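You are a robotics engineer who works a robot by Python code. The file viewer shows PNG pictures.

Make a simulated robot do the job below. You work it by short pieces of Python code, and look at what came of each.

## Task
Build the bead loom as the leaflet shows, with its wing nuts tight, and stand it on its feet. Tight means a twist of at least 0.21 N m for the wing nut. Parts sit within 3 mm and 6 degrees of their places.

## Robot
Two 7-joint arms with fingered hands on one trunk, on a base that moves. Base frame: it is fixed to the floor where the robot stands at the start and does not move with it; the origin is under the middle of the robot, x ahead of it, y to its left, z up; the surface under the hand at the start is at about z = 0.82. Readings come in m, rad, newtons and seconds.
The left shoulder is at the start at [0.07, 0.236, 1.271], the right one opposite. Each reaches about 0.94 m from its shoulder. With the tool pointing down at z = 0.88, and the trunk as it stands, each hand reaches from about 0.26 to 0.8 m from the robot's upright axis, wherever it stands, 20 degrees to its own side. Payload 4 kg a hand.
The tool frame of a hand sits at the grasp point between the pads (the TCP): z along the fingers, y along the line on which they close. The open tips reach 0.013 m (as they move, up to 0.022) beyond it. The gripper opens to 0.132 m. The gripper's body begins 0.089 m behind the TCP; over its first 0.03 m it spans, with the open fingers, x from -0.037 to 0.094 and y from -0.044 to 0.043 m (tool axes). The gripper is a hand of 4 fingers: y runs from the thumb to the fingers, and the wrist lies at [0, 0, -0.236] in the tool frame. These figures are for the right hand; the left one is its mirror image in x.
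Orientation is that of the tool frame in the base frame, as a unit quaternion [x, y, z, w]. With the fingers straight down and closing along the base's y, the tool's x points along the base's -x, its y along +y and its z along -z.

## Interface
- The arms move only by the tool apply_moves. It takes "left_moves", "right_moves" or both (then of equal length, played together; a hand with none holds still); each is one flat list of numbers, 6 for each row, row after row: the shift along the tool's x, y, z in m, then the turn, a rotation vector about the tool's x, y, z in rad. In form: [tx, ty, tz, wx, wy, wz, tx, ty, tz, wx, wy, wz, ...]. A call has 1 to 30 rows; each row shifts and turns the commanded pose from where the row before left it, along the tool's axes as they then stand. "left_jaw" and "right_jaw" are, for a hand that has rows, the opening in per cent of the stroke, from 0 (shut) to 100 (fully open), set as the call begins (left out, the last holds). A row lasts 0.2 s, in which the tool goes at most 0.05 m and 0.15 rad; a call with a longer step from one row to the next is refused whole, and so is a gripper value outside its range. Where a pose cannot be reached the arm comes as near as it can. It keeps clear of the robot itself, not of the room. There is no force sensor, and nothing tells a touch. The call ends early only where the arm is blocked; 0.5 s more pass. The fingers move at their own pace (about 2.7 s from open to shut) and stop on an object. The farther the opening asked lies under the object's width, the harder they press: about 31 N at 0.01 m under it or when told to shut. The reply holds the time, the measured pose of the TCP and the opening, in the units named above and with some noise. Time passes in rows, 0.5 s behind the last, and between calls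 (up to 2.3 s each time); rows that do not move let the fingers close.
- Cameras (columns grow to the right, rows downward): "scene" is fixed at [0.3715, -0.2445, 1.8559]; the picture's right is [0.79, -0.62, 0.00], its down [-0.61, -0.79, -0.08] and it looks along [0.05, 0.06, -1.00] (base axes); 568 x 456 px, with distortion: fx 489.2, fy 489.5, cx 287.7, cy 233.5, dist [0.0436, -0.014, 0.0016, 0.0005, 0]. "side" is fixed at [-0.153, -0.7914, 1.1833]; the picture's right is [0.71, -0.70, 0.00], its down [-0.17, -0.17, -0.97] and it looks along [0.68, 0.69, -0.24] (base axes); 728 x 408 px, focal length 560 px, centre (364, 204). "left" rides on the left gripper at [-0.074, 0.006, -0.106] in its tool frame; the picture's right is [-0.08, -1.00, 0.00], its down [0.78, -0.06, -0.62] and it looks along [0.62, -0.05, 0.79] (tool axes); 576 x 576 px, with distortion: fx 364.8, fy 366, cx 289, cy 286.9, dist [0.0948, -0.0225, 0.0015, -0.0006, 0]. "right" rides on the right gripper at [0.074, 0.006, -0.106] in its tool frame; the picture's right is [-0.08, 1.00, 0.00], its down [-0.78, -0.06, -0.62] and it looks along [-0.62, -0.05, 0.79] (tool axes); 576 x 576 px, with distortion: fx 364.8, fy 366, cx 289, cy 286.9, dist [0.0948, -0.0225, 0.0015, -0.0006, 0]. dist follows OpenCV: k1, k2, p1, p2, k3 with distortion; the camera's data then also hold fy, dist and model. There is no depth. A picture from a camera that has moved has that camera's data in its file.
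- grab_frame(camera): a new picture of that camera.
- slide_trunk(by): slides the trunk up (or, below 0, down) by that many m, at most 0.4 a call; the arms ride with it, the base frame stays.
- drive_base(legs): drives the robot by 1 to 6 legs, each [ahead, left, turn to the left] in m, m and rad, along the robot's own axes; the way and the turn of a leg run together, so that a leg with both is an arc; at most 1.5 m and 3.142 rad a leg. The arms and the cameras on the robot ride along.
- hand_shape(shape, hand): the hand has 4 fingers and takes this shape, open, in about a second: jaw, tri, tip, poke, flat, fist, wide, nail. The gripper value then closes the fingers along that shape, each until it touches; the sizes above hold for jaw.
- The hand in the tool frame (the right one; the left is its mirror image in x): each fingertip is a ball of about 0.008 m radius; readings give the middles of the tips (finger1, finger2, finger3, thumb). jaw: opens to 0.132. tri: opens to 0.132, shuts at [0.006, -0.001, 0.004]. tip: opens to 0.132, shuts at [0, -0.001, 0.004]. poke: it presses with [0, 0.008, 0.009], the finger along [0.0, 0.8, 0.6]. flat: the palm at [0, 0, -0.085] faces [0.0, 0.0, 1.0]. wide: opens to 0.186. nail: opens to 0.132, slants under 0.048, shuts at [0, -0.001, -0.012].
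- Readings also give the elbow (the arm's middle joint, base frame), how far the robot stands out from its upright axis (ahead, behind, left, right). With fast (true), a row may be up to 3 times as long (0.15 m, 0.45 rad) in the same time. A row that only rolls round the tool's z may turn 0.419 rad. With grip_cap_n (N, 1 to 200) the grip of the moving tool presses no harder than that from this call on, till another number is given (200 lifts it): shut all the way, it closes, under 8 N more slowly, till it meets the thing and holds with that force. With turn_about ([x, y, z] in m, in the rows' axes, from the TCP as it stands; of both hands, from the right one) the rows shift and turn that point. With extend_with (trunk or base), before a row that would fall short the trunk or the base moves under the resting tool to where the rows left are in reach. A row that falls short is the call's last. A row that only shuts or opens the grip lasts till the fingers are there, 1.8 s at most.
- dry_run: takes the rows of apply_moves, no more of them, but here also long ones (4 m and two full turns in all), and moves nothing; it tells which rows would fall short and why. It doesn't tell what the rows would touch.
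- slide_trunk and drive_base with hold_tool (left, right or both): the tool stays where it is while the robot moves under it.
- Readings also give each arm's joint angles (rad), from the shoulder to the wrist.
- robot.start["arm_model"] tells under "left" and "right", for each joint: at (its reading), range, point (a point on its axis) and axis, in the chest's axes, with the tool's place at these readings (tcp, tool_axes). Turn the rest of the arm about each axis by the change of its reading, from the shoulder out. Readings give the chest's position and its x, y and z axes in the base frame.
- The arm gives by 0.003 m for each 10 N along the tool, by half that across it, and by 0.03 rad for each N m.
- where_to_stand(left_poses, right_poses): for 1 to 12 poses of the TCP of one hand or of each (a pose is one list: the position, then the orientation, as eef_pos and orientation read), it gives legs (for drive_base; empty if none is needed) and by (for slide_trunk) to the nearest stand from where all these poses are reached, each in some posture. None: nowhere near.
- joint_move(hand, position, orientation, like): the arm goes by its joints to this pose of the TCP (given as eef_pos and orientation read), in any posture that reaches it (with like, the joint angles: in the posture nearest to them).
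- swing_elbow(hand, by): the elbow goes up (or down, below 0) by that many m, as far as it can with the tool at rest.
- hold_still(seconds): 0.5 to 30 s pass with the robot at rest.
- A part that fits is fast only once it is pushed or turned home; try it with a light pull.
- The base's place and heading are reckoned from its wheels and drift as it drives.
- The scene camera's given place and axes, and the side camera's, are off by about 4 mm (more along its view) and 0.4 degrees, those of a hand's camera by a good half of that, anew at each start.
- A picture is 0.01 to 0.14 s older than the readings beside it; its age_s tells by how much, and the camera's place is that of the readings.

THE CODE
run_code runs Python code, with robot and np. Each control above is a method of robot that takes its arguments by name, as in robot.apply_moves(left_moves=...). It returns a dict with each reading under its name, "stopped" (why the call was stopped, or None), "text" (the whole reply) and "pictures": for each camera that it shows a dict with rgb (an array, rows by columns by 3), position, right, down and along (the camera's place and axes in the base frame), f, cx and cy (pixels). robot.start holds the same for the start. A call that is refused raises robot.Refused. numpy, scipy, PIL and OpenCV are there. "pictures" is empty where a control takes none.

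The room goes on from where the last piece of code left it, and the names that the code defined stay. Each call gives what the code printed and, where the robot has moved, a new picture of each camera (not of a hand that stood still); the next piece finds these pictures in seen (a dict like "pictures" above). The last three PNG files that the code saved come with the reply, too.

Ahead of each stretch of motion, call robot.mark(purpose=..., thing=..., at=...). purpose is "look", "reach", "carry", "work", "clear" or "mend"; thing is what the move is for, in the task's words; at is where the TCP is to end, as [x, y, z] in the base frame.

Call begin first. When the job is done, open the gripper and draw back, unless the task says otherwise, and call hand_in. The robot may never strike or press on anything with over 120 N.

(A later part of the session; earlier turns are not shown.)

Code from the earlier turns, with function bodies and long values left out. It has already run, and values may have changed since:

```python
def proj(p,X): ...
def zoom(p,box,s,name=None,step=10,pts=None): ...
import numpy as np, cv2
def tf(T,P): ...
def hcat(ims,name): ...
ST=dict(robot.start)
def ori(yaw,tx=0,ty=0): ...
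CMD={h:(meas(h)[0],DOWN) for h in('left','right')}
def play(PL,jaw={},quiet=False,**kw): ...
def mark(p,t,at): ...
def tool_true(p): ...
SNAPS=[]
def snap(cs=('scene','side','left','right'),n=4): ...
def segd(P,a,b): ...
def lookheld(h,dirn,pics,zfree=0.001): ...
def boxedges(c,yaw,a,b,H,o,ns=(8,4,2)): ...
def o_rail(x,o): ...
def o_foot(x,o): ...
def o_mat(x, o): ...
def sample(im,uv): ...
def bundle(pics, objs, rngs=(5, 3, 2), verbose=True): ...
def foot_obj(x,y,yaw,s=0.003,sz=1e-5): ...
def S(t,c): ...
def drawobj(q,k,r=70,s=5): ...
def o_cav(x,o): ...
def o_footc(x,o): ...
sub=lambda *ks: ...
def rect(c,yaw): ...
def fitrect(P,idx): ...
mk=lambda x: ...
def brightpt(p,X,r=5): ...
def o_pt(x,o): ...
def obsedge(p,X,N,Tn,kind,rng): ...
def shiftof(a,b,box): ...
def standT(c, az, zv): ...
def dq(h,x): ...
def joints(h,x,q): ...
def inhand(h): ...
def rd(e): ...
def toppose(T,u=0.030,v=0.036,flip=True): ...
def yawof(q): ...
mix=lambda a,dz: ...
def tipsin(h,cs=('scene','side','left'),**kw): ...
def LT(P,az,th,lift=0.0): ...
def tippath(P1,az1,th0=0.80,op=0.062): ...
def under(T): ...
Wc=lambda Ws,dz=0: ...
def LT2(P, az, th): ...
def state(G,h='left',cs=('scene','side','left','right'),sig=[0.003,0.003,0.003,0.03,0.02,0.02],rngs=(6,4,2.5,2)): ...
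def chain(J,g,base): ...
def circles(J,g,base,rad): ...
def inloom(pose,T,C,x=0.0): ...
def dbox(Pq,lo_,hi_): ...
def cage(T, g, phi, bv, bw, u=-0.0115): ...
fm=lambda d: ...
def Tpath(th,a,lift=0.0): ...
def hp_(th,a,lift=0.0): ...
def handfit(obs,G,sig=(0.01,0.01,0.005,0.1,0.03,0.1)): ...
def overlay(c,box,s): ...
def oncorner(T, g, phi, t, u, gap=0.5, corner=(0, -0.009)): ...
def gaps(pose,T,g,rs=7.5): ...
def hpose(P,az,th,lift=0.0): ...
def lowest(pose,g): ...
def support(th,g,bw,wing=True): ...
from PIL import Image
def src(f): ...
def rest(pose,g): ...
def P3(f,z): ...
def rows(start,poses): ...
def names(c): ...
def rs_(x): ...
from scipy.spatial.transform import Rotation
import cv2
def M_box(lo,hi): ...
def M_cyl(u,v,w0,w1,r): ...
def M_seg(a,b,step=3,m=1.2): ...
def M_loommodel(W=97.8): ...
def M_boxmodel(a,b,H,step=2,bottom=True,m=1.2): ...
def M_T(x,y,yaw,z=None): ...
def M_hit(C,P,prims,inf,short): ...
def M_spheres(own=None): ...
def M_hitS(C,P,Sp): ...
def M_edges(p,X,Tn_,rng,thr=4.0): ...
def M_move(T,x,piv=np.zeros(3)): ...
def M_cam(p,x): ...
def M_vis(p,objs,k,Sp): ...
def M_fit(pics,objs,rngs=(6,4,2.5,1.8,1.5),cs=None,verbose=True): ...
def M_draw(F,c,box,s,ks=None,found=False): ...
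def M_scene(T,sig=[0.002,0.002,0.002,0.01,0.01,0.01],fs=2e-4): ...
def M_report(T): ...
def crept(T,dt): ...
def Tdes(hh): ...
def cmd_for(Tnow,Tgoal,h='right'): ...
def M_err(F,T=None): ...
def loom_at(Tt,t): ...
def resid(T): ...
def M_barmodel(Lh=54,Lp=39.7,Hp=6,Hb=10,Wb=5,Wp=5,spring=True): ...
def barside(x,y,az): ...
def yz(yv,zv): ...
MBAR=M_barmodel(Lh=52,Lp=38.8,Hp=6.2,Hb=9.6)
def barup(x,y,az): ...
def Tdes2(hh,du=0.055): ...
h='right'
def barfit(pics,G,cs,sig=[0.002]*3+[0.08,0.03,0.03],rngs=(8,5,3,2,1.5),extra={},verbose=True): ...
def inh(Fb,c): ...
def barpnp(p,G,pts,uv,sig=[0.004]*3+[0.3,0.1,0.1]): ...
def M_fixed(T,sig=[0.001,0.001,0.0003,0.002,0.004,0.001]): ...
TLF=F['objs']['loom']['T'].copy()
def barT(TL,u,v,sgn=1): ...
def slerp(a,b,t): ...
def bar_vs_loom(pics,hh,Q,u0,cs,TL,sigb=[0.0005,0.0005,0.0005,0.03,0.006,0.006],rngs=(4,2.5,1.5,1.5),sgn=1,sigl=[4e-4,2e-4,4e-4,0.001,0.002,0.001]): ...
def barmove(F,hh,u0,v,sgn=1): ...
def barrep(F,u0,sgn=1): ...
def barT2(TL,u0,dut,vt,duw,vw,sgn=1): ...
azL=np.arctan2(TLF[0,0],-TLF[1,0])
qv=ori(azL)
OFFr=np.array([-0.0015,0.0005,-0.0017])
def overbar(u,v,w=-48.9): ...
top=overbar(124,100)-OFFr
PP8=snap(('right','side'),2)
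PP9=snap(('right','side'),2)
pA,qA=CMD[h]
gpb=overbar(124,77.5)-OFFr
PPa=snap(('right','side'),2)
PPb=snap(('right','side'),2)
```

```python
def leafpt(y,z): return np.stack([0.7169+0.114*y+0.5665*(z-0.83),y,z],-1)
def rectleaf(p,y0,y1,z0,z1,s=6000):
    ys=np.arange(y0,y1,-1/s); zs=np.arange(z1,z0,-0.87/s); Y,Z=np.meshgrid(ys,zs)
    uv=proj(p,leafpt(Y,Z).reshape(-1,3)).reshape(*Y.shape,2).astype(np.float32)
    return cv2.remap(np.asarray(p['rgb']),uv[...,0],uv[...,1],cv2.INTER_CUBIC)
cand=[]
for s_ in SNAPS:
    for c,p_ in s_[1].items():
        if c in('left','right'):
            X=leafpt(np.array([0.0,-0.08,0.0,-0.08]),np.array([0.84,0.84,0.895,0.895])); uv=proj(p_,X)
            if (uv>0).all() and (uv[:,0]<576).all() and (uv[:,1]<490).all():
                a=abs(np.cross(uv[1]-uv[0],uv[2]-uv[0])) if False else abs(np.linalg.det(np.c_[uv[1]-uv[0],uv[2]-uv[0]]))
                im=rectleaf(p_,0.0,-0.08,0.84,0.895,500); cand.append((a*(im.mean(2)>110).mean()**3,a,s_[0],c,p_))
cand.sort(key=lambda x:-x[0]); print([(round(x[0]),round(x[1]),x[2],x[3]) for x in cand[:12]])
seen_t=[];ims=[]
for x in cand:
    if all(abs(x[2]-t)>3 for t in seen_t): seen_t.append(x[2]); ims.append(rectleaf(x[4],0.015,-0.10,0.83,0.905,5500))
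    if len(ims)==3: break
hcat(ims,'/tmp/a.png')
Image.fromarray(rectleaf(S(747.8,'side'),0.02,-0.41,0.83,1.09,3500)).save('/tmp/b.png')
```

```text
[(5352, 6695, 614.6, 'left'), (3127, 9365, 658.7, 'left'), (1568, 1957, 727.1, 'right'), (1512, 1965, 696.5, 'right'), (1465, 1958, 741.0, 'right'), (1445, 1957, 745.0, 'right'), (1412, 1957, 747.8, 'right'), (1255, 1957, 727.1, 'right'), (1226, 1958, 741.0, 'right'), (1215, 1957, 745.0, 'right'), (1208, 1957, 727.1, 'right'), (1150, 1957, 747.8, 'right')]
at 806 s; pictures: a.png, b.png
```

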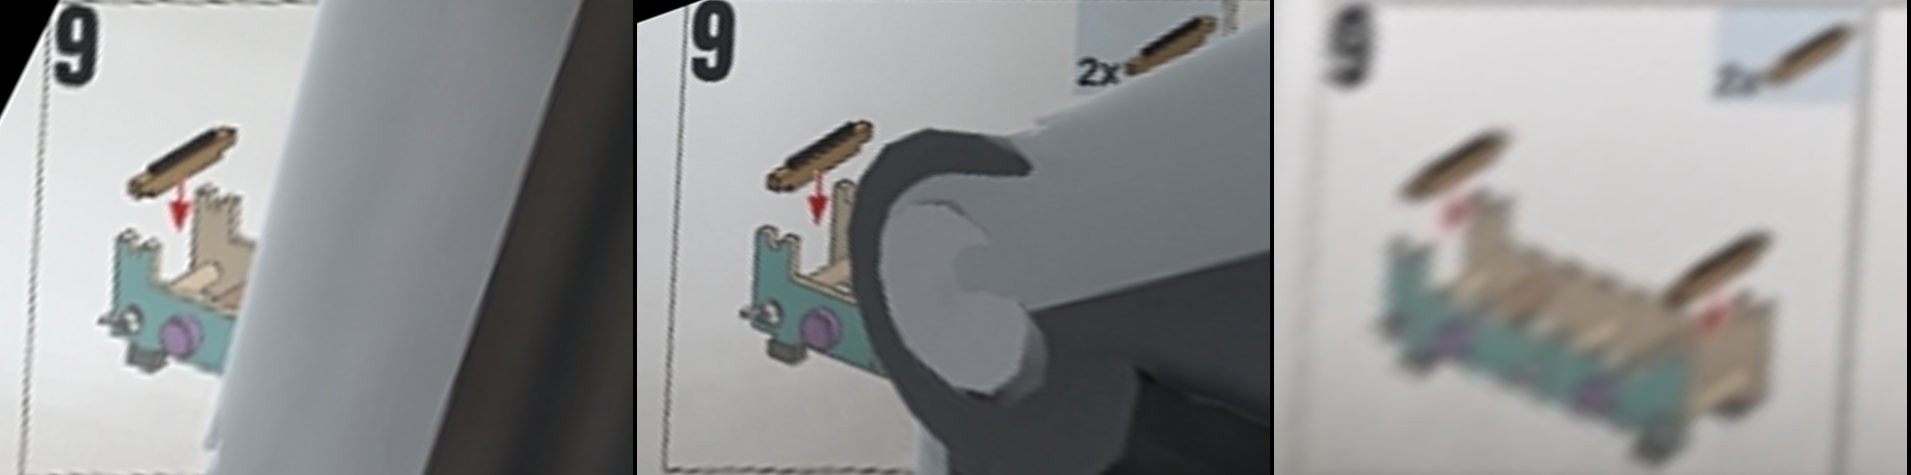

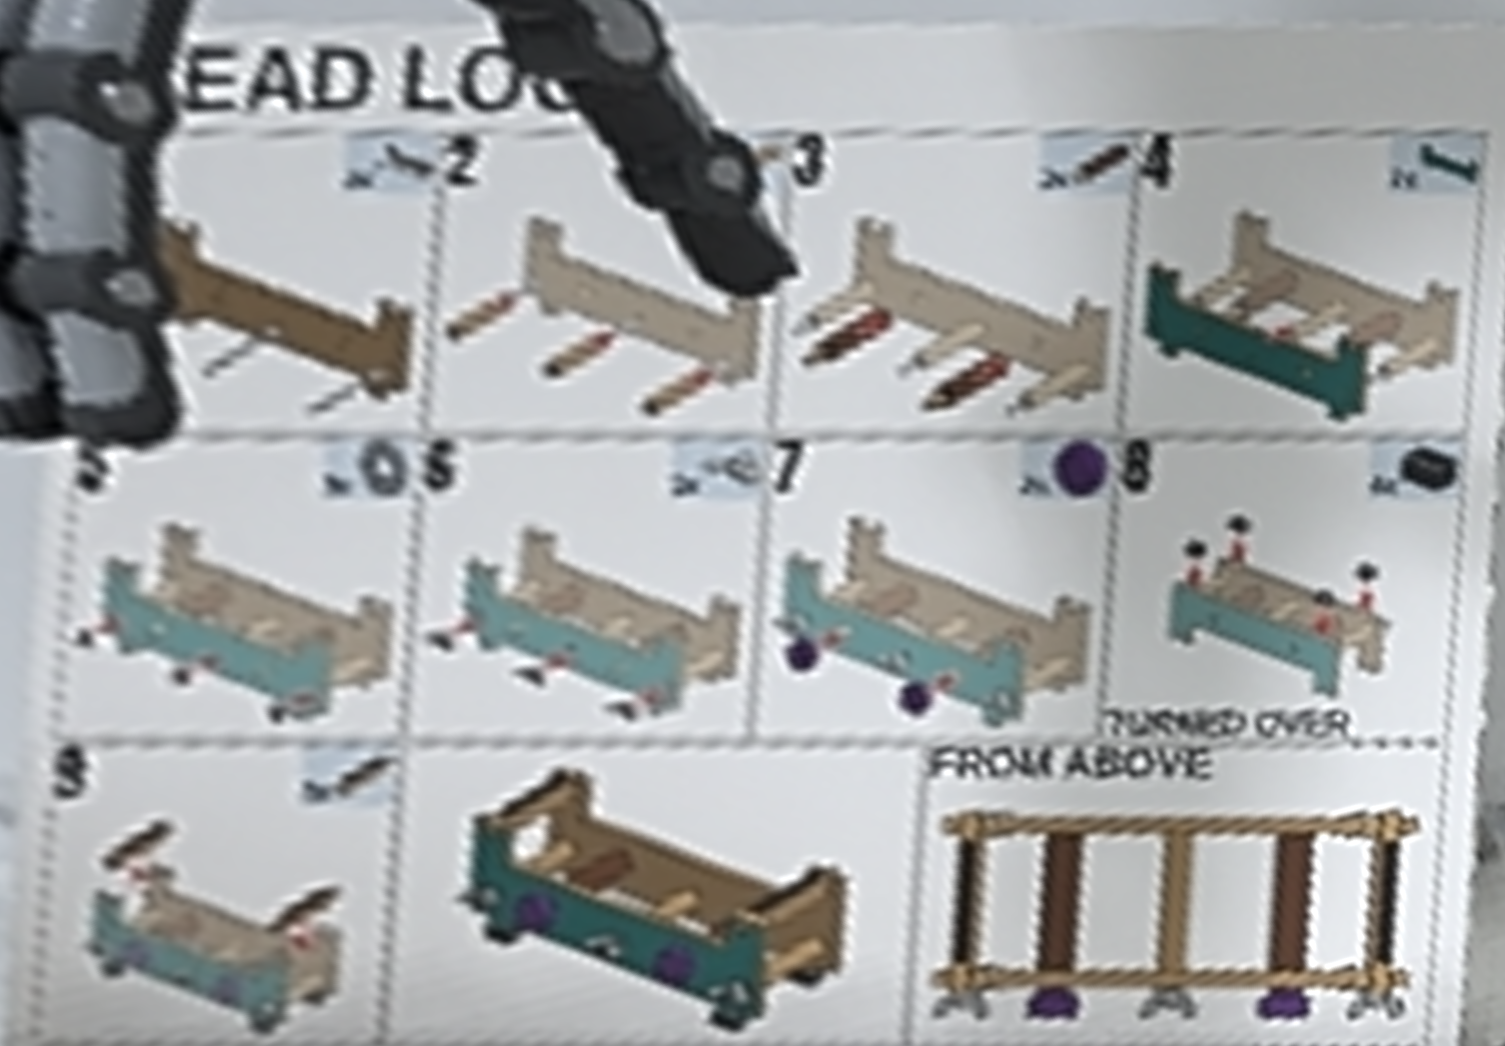

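```python
def seatfit(pics,G=None,u0=124,cs=None,Sp=None,draw=None,sgn=1,rngs=(3,2,1.5,1.5)):
    ob=M_fixed(TLF,sig=[5e-4,3e-4,5e-4,0.002,0.002,0.002])
    ob['bar']=dict(T=barT(TLF,u0,68.5,sgn),m=MBAR,nofit=True,small=True)
    F1=M_fit(pics,ob,rngs=(7,4,2.5,1.5),verbose=False,cs=cs)
    ob['bar']=dict(T=barT(ob['loom']['T'],u0,68.5,sgn) if G is None else G,m=MBAR,sig=[0.0008,0.0006,0.001,0.04,0.015,0.008],small=True)
    F2=M_fit(F1['C'],ob,rngs=rngs,verbose=False); barrep(F2,u0,sgn); return F2
def withSp(pics,tt):
    out={}
    for c in ('right','side'):
        p_=dict(pics[c]); D=tool_true(pics['right'])@np.linalg.inv(tool_true(PPb['right']))
        Sp=M_spheres(c).copy(); near=np.linalg.norm(Sp[:,:3]-tool_true(PPb['right'])[:3,3],axis=1)<0.2
        Sp[near,:3]=tf(D,Sp[near,:3]); p_['Sp']=Sp; out[c]=p_
    return out
ims=[];ims2=[]
for tt in (790.1,790.8,799.2,800.5,804.9):
    pics={c:S(tt,c) for c in ('right','side')}
    print(tt,end=' '); F=seatfit(withSp(pics,tt))
    ims.append(zoom(pics['side'],(416,222,442,246),14)); ims2.append(zoom(pics['side'],(454,214,480,238),14))
hcat(ims,'/tmp/a.png'); hcat(ims2,'/tmp/b.png')
```

```text
790.1 teal end du 0.38 v 68.25 | wood end du 0.53 v 69.42 | dw 0.36 | roll -0.004
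790.8 teal end du 0.73 v 68.63 | wood end du 0.78 v 69.38 | dw 0.44 | roll -0.035
799.2 teal end du -0.30 v 68.48 | wood end du 0.08 v 69.04 | dw 0.38 | roll 0.038
800.5 teal end du -0.14 v 68.14 | wood end du 0.50 v 68.79 | dw 0.33 | roll -0.008
804.9 teal end du 0.04 v 68.77 | wood end du 0.24 v 69.63 | dw 0.45 | roll -0.030
at 806 s; pictures: a.png, b.png
```

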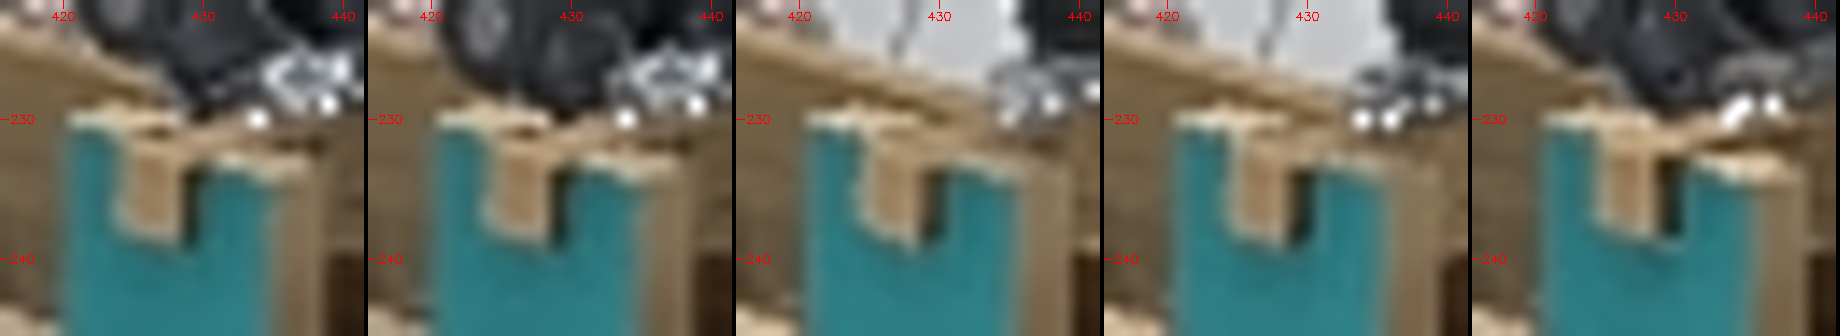

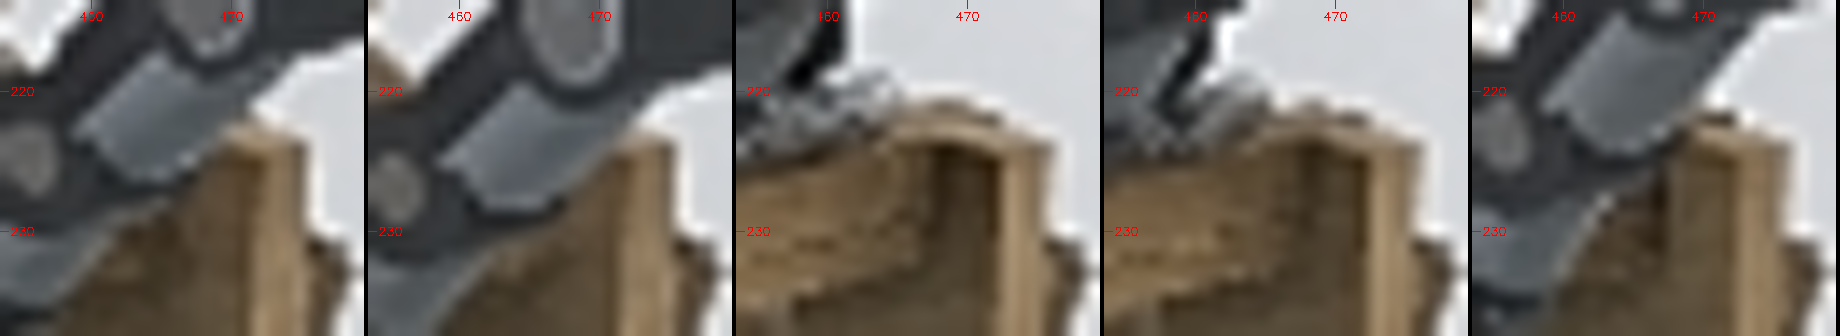

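```python
F=seatfit(PPb,G=barT(TLF,124,74.5),rngs=(4,2.5,1.5,1.5)); QB=inh(F,'right')
hcat([M_draw(F,'right',(200,60,360,170),5),M_draw(F,'right',(240,300,360,400),5),M_draw(F,'side',(405,205,490,260),7)],'/tmp/a.png')
```

```text
teal end du -0.49 v 75.50 | wood end du 0.23 v 75.64 | dw 0.17 | roll -0.017
[[ 1.     0.009  0.005 -1.087]
 [ 0.009 -1.     0.017  0.815]
 [ 0.005 -0.017 -1.     8.558]]
at 806 s; pictures: none, as the robot has not moved
```

```python
PLi=[barmove(F,h,124.1,v) for v in (78.5,82,85.5,85.5,83,81)]
mark('work','spring bar',PLi[-1][0])
r=play({h:PLi})
PP7=snap(('right','side'),2)
F=bar_vs_loom(PP7,'right',QB,124,['right','side'],TLF)
hcat([M_draw(F,'right',(200,60,360,170),6),M_draw(F,'right',(240,300,360,400),6)],'/tmp/a.png')
```

```text
t 807.7 rows 6
right pos [ 0.5637 -0.2624  0.9366] err mm [-2.6  0.7 -1. ] rot err mrad [1.4 1.1 2.2] open 0.0066 j [ 1.8   0.72 -2.    1.62 -1.27  0.17  0.97]
right shift [-0.   0.1 -0.2  0.  -0.3  0.9] {'loom': (136, 0.18), 'mat': (10, 0.08), 'bar': (128, 0.29)}
side shift [-0.  -0.  -0.1  0.1  0.1  0.1] {'loom': (621, 0.17), 'mat': (51, 0.16), 'bar': (86, 0.38)}
teal end du -1.30 v 82.40 | wood end du 0.68 v 82.24 | dw -0.02 | roll -0.047
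at 808 s; pictures: scene, right, side, a.png
```

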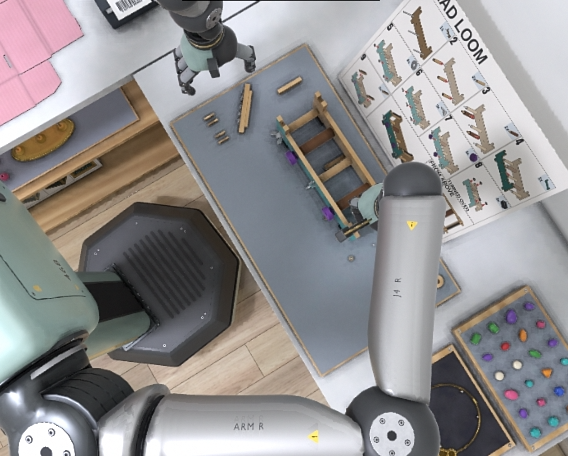

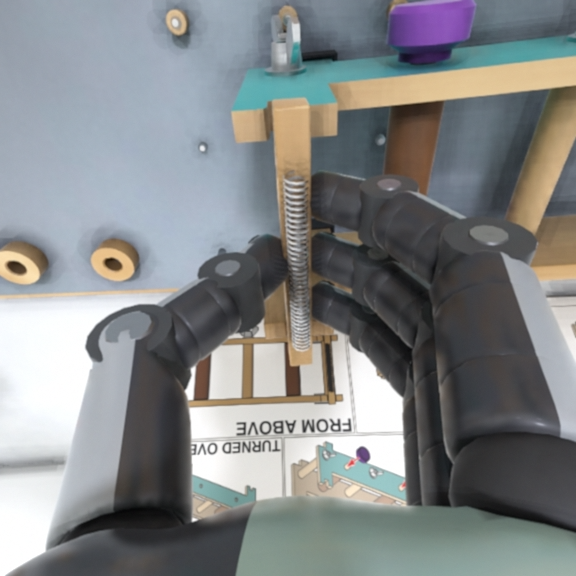

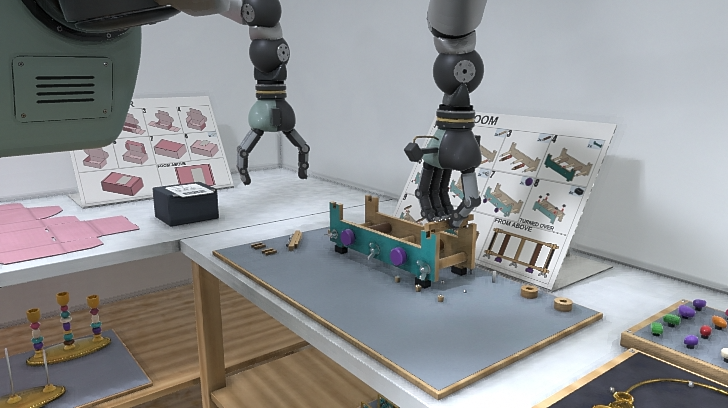

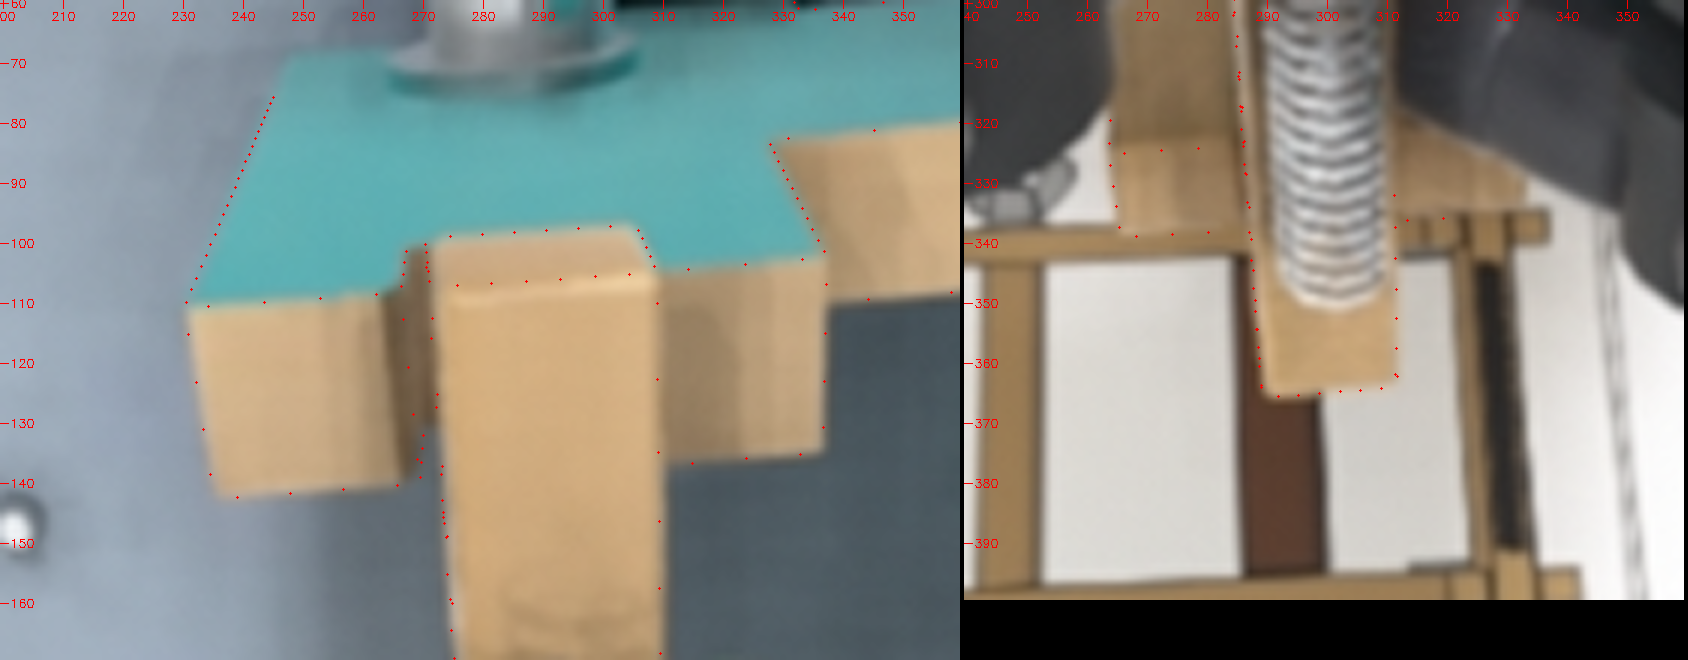

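```python
QB=F['Q']
tg=barmove(F,h,124.1,80.2)
mark('work','spring bar',tg[0])
r=play({h:[tg]})
PP7=snap(('right','side'),2)
F=bar_vs_loom(PP7,'right',QB,124,['right','side'],TLF)
```

```text
t 808.5 rows 1
right pos [ 0.5648 -0.2633  0.9347] err mm [-1.4  0.6 -0.7] rot err mrad [1.1 5.4 4. ] open 0.0049 j [ 1.8   0.74 -2.    1.62 -1.24  0.19  0.92]
right shift [ 0.2  0.2 -0.3 -0.3 -0.1  0.4] {'loom': (118, 0.19), 'mat': (8, 0.07), 'bar': (123, 0.25)}
side shift [-0.  -0.  -0.   0.   0.   0.1] {'loom': (613, 0.18), 'mat': (49, 0.11), 'bar': (74, 0.38)}
teal end du 0.04 v 79.98 | wood end du 0.55 v 80.08 | dw -0.65 | roll -0.007
at 809 s; pictures: scene, side
```

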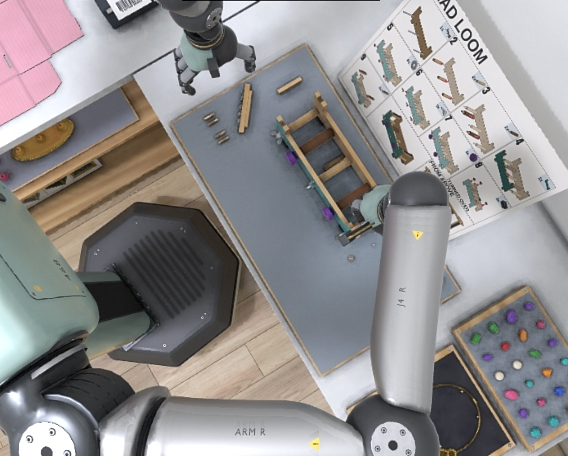

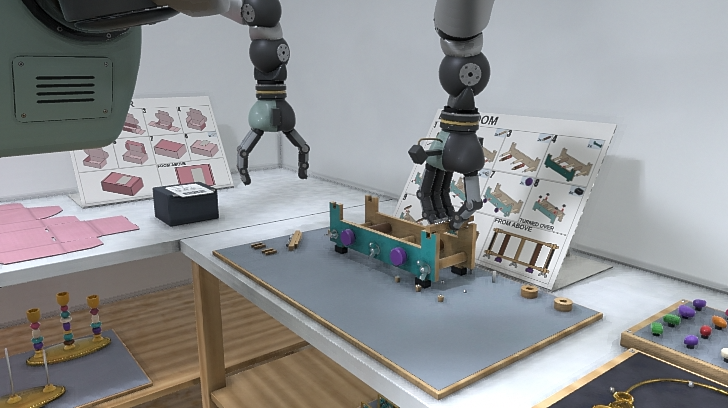

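```python
QB=F['Q']; pA,qA=CMD[h]; wv=TLF[:3,2]
PLi=[(pA-[0,0,dz]+wv*0.0005,qA) for dz in (0.002,0.0045,0.007,0.0095,0.012,0.0135)]
mark('work','spring bar',PLi[-1][0])
r=play({h:PLi})
PP7=snap(('right','side'),2)
F=seatfit(PP7); inh(F,'right'); print(tool_true(PP7['right'])[:3,3]-CMD[h][0])
hcat([M_draw(F,'right',(200,60,360,170),5),M_draw(F,'right',(240,300,360,400),5),M_draw(F,'side',(405,205,490,260),7)],'/tmp/a.png')
```

```text
t 810.2 rows 6
right pos [ 0.5646 -0.2643  0.9214] err mm [-1.1 -0.4 -0.5] rot err mrad [-0.9  5.4  4. ] open 0.0042 j [ 1.78  0.74 -2.02  1.62 -1.21  0.18  0.92]
teal end du 0.47 v 68.24 | wood end du 0.61 v 69.45 | dw 0.40 | roll -0.013
[[ 0.999  0.036  0.014 -1.193]
 [ 0.034 -0.996  0.079 -0.088]
 [ 0.017 -0.079 -0.997  6.8  ]]
[-0.0031  0.0008 -0.0002]
at 810 s; pictures: scene, right, side
```

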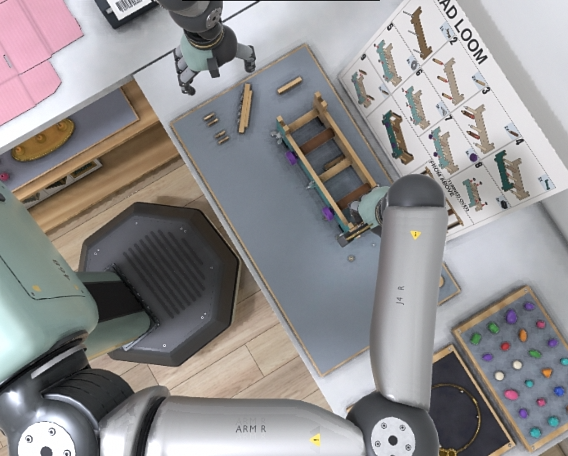

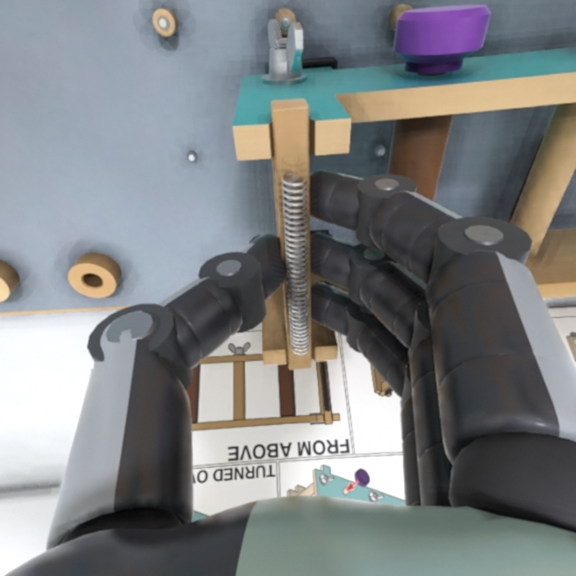

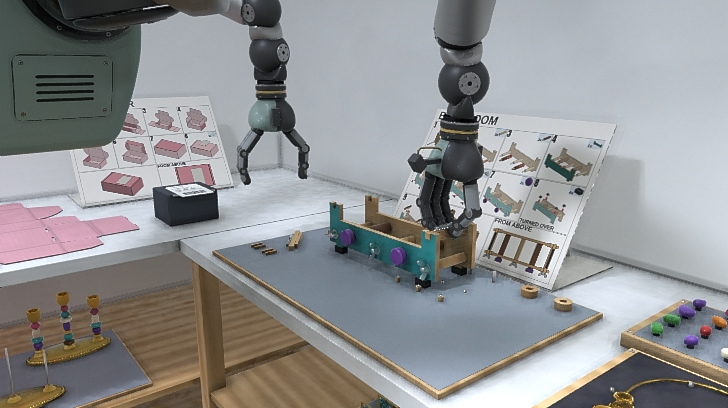

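```python
pA,qA=CMD[h]
top=overbar(124.5,99)-OFFr
mark('work','spring bar',overbar(124,94))
r=play({h:[(pA,qA),(pA+(top-pA)*0.15,qA),(pA+(top-pA)*0.6,slerp(qA,qv,0.6)),(top,qv)]},{h:0.022},quiet=True,grip_cap_n=25)
r=play({h:[(top,qv),(top,qv)]+[(top-[0,0.0002*i,dz],qv) for i,dz in enumerate((0.003,0.007,0.011,0.015,0.019))]},{h:0.0},grip_cap_n=25)
PP9=snap(('right','side'),2)
print(np.round(tf(np.linalg.inv(TLF),tool_true(PP9['right'])[None,:3,3])*1000,1),tool_true(PP9['right'])[:3,3]-CMD[h][0],ST['right_fingertips'])
F=seatfit(PP9)
hcat([zoom(PP9['right'],(200,60,400,400),3),zoom(PP9['side'],(400,195,490,295),8)],'/tmp/a.png')
```

```text
t 815.1 rows 7
right pos [ 0.5653 -0.2602  0.9405] err mm [-0.7  3.8 13.4] rot err mrad [ 8.1  1.7 -1.6] open 0.0 j [ 1.8   0.7  -2.    1.6  -1.28  0.18  0.98]
[[121.3  96.1 -47.9]] [-0.0023  0.0046  0.0144] [[0.0228, 0.0019, 0.0033], [0.0003, 0.006, 0.0057], [-0.0231, 0.0025, 0.0031], [0.0001, -0.0075, 0.002]]
teal end du 0.14 v 68.30 | wood end du 0.41 v 68.92 | dw 0.36 | roll -0.002
at 815 s; pictures: scene, right, side, a.png
```

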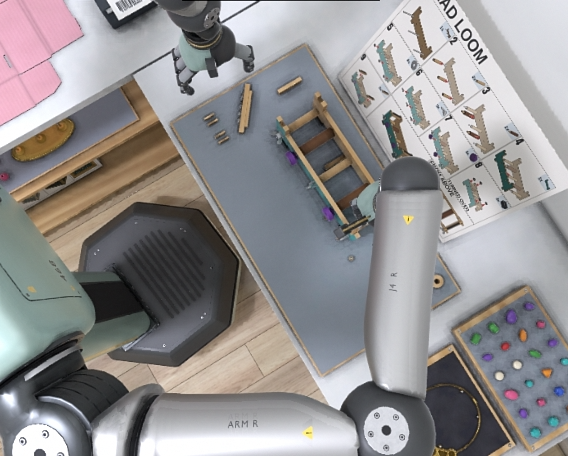

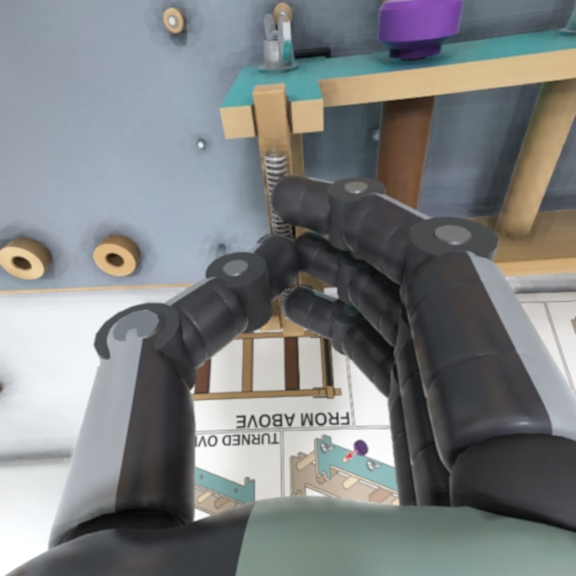

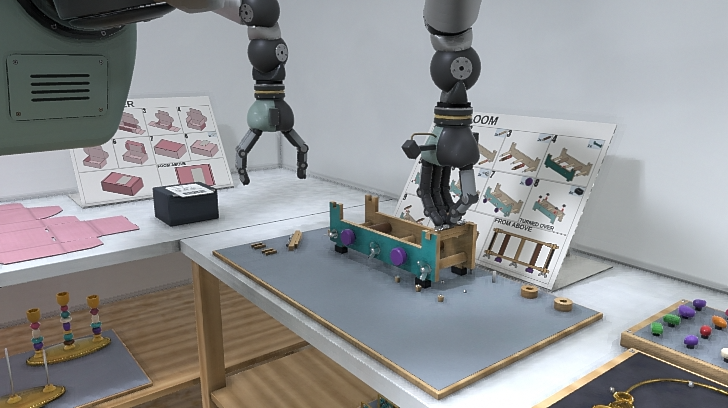

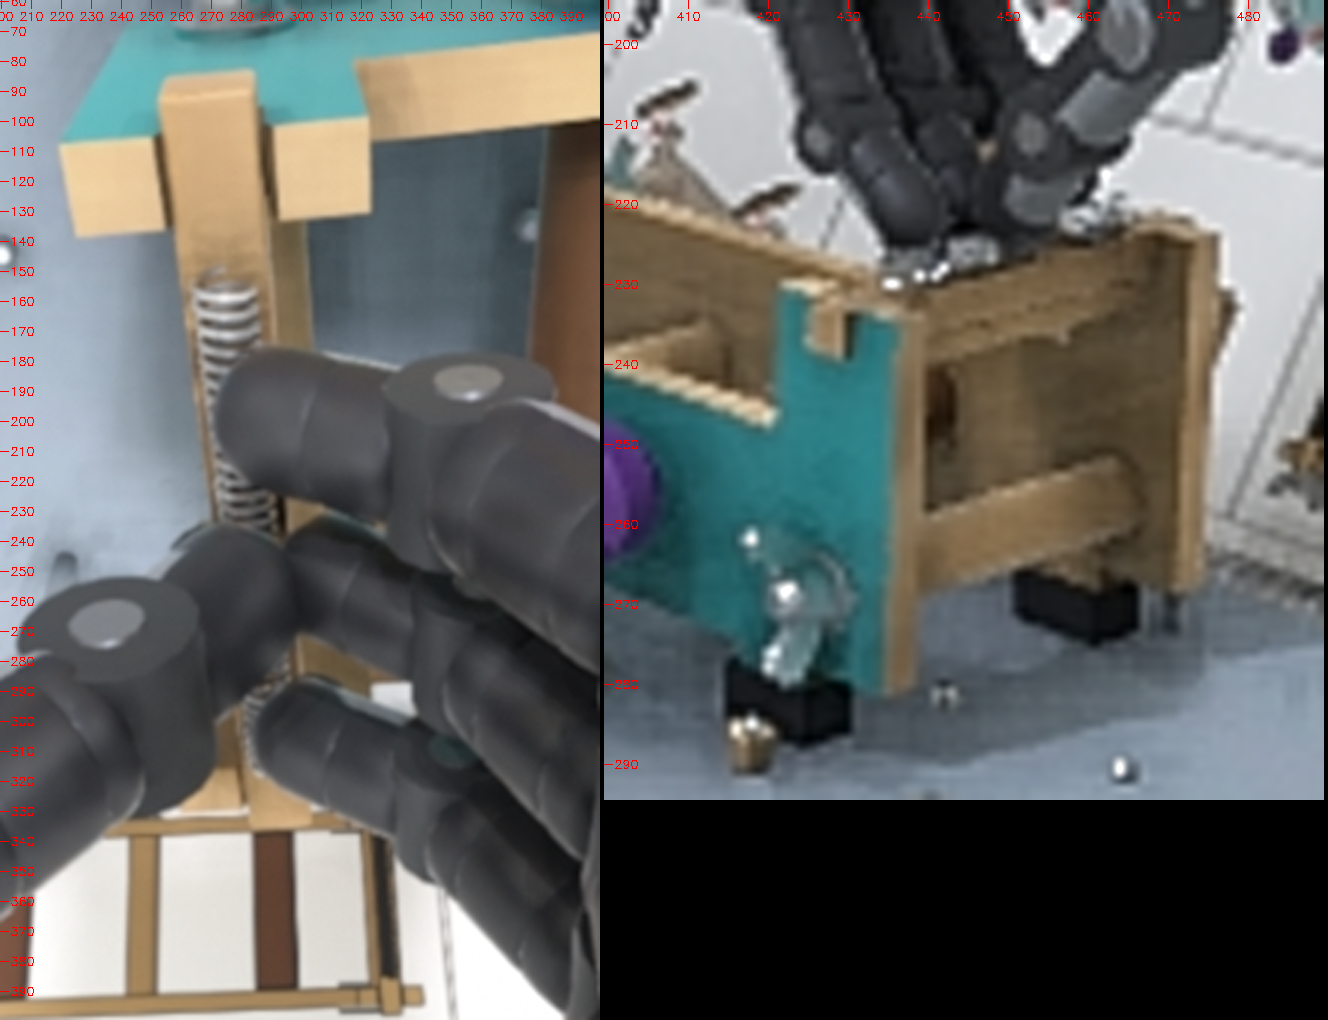

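```python
TLF=F['objs']['loom']['T'].copy()
qg=qv*Rotation.from_rotvec([-0.0,0,0])
qg=slerp(qv,PLi[-1][1],0.8)
gpb=overbar(124.3,77.3)-np.array([-0.002,0.0003,-0.0012])
mark('work','spring bar',overbar(124,77.5))
r=play({h:[(top-[0,0,0.010],qv),(top-[0,0,0.001],qv)]},quiet=True)
r=play({h:[(top-[0,0,0.001],qv),(top-[0,0,0.002],qg),((top+gpb)/2,qg),(gpb,qg)]},{h:0.020},quiet=True)
PPz=snap(('right','side'),2)
r=play({h:[(gpb,qg)]*3},{h:0.004},grip_cap_n=6)
PPa=snap(('right','side'),2)
r=play({h:[(gpb+[0,0,dz],qg) for dz in (0.002,0.004,0.0055)]})
PPb=snap(('right','side'),2)
print(tool_true(PPb['right'])[:3,3]-tool_true(PPa['right'])[:3,3])
hcat([zoom(x['right'],(220,80,360,170),4) for x in (PPz,PPa,PPb)],'/tmp/a.png')
hcat([zoom(x['side'],(400,205,490,295),7) for x in (PPz,PPa,PPb)],'/tmp/b.png')
```

```text
t 819.7 rows 3
right pos [ 0.5651 -0.2632  0.9214] err mm [-1.9 -0.  -2.6] rot err mrad [-0.4  0.8 -0. ] open 0.0078 j [ 1.8   0.73 -2.03  1.62 -1.21  0.18  0.94]
t 820.6 rows 3
right pos [ 0.5658 -0.2631  0.928 ] err mm [-1.2  0.1 -1.5] rot err mrad [-0.4  0.8 -0. ] open 0.0077 j [ 1.8   0.73 -2.02  1.62 -1.22  0.18  0.95]
[-0.0003  0.0007  0.0049]
at 821 s; pictures: scene, right, side, a.png, b.png
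```

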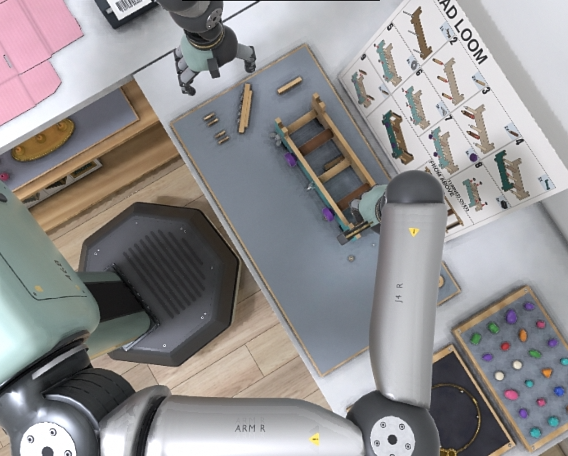

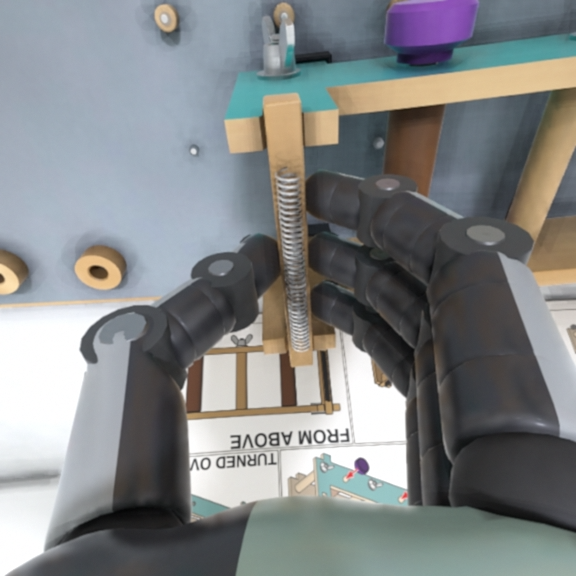

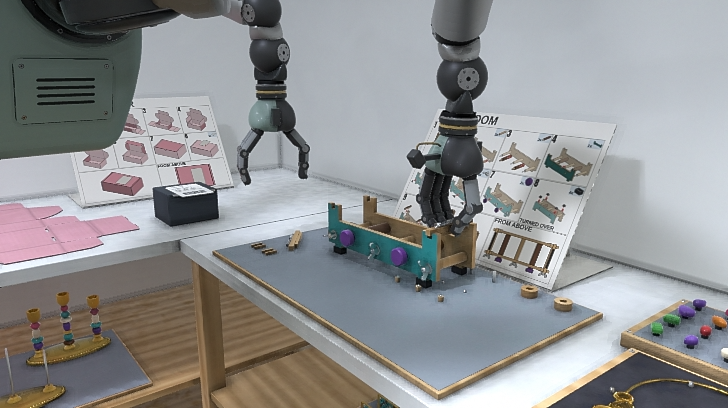

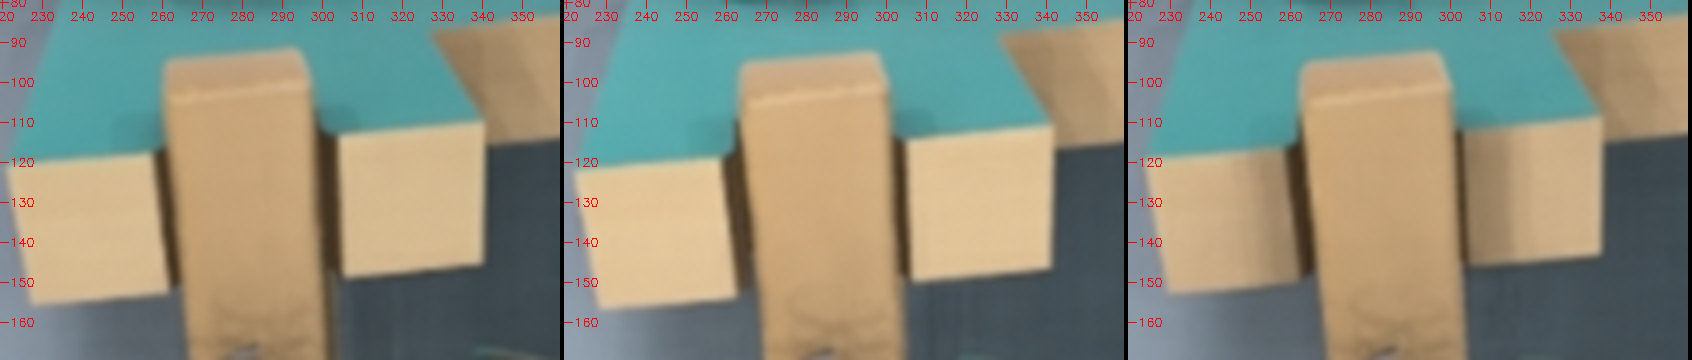

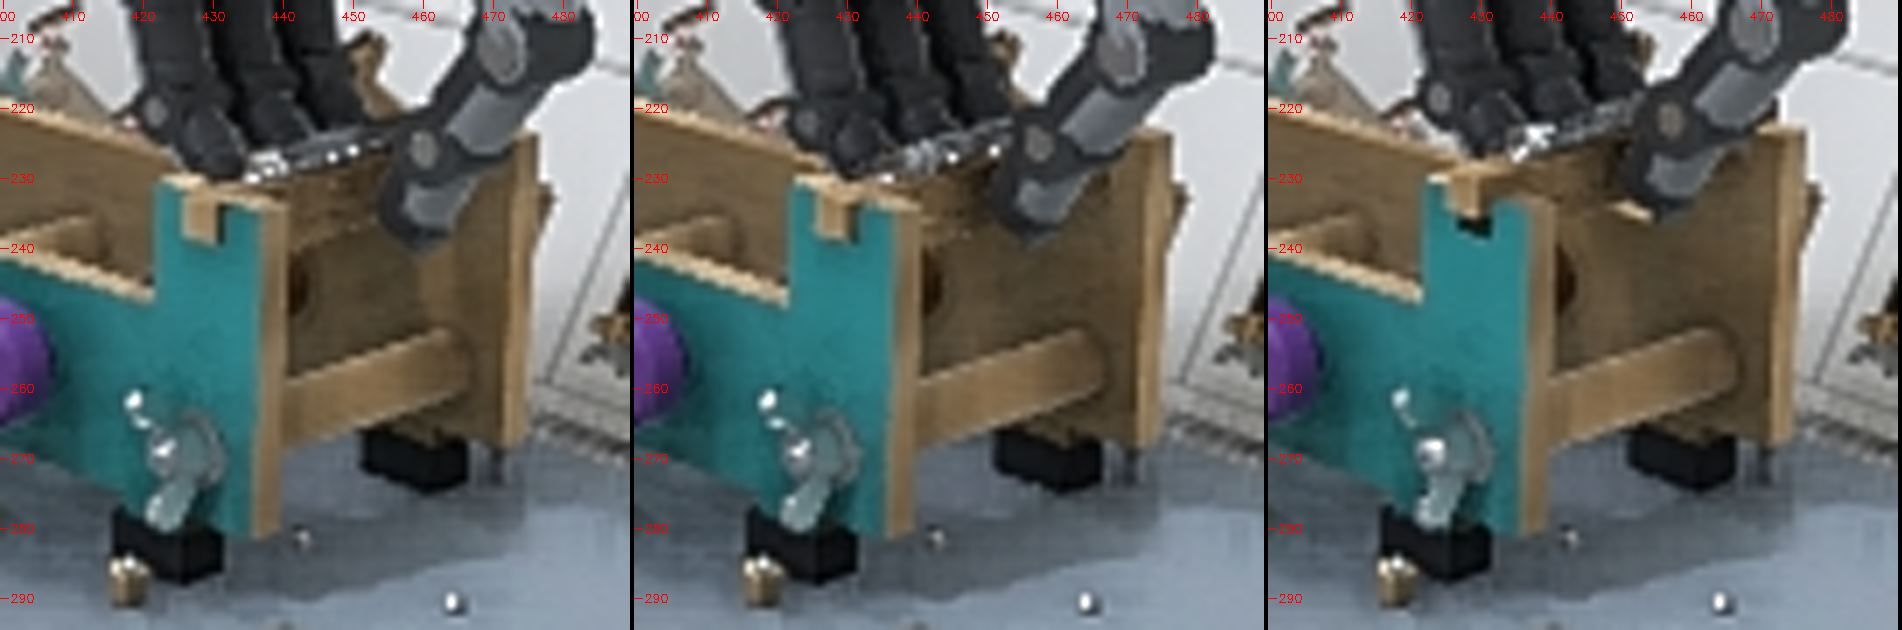

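```python
mark('carry','spring bar',gpb)
r=play({h:[(gpb+[0,0,dz],qg) for dz in (0.002,-0.001)]},quiet=True)
mark('clear','spring bar',gpb+[0,0,0.04])
r=play({h:[(gpb+[0,0,dz],qg) for dz in (-0.001,0.001,0.012,0.032)]},{h:0.03},grip_cap_n=20)
PPc=snap(n=2)
F=seatfit(PPc); TLF=F['objs']['loom']['T'].copy(); M_report(TLF)
hcat([M_draw(F,'right',(200,40,400,380),3),M_draw(F,'side',(320,195,490,295),6)],'/tmp/a.png')
```

```text
t 823.7 rows 4
right pos [ 0.5662 -0.2618  0.9552] err mm [-0.8  1.4 -0.8] rot err mrad [-0.4  0.8 -0. ] open 0.0306 j [ 1.85  0.74 -2.    1.63 -1.27  0.22  0.95]
teal end du -0.33 v 68.13 | wood end du -0.11 v 68.50 | dw 0.13 | roll 0.004
tabs NL NR FL FR [[0.5369, -0.0278], [0.5218, -0.2473], [0.6255, -0.0339], [0.6104, -0.2534]] h [2.5 2.7 2.4 2.7] az -0.0688
at 824 s; pictures: scene, right, side, a.png
```

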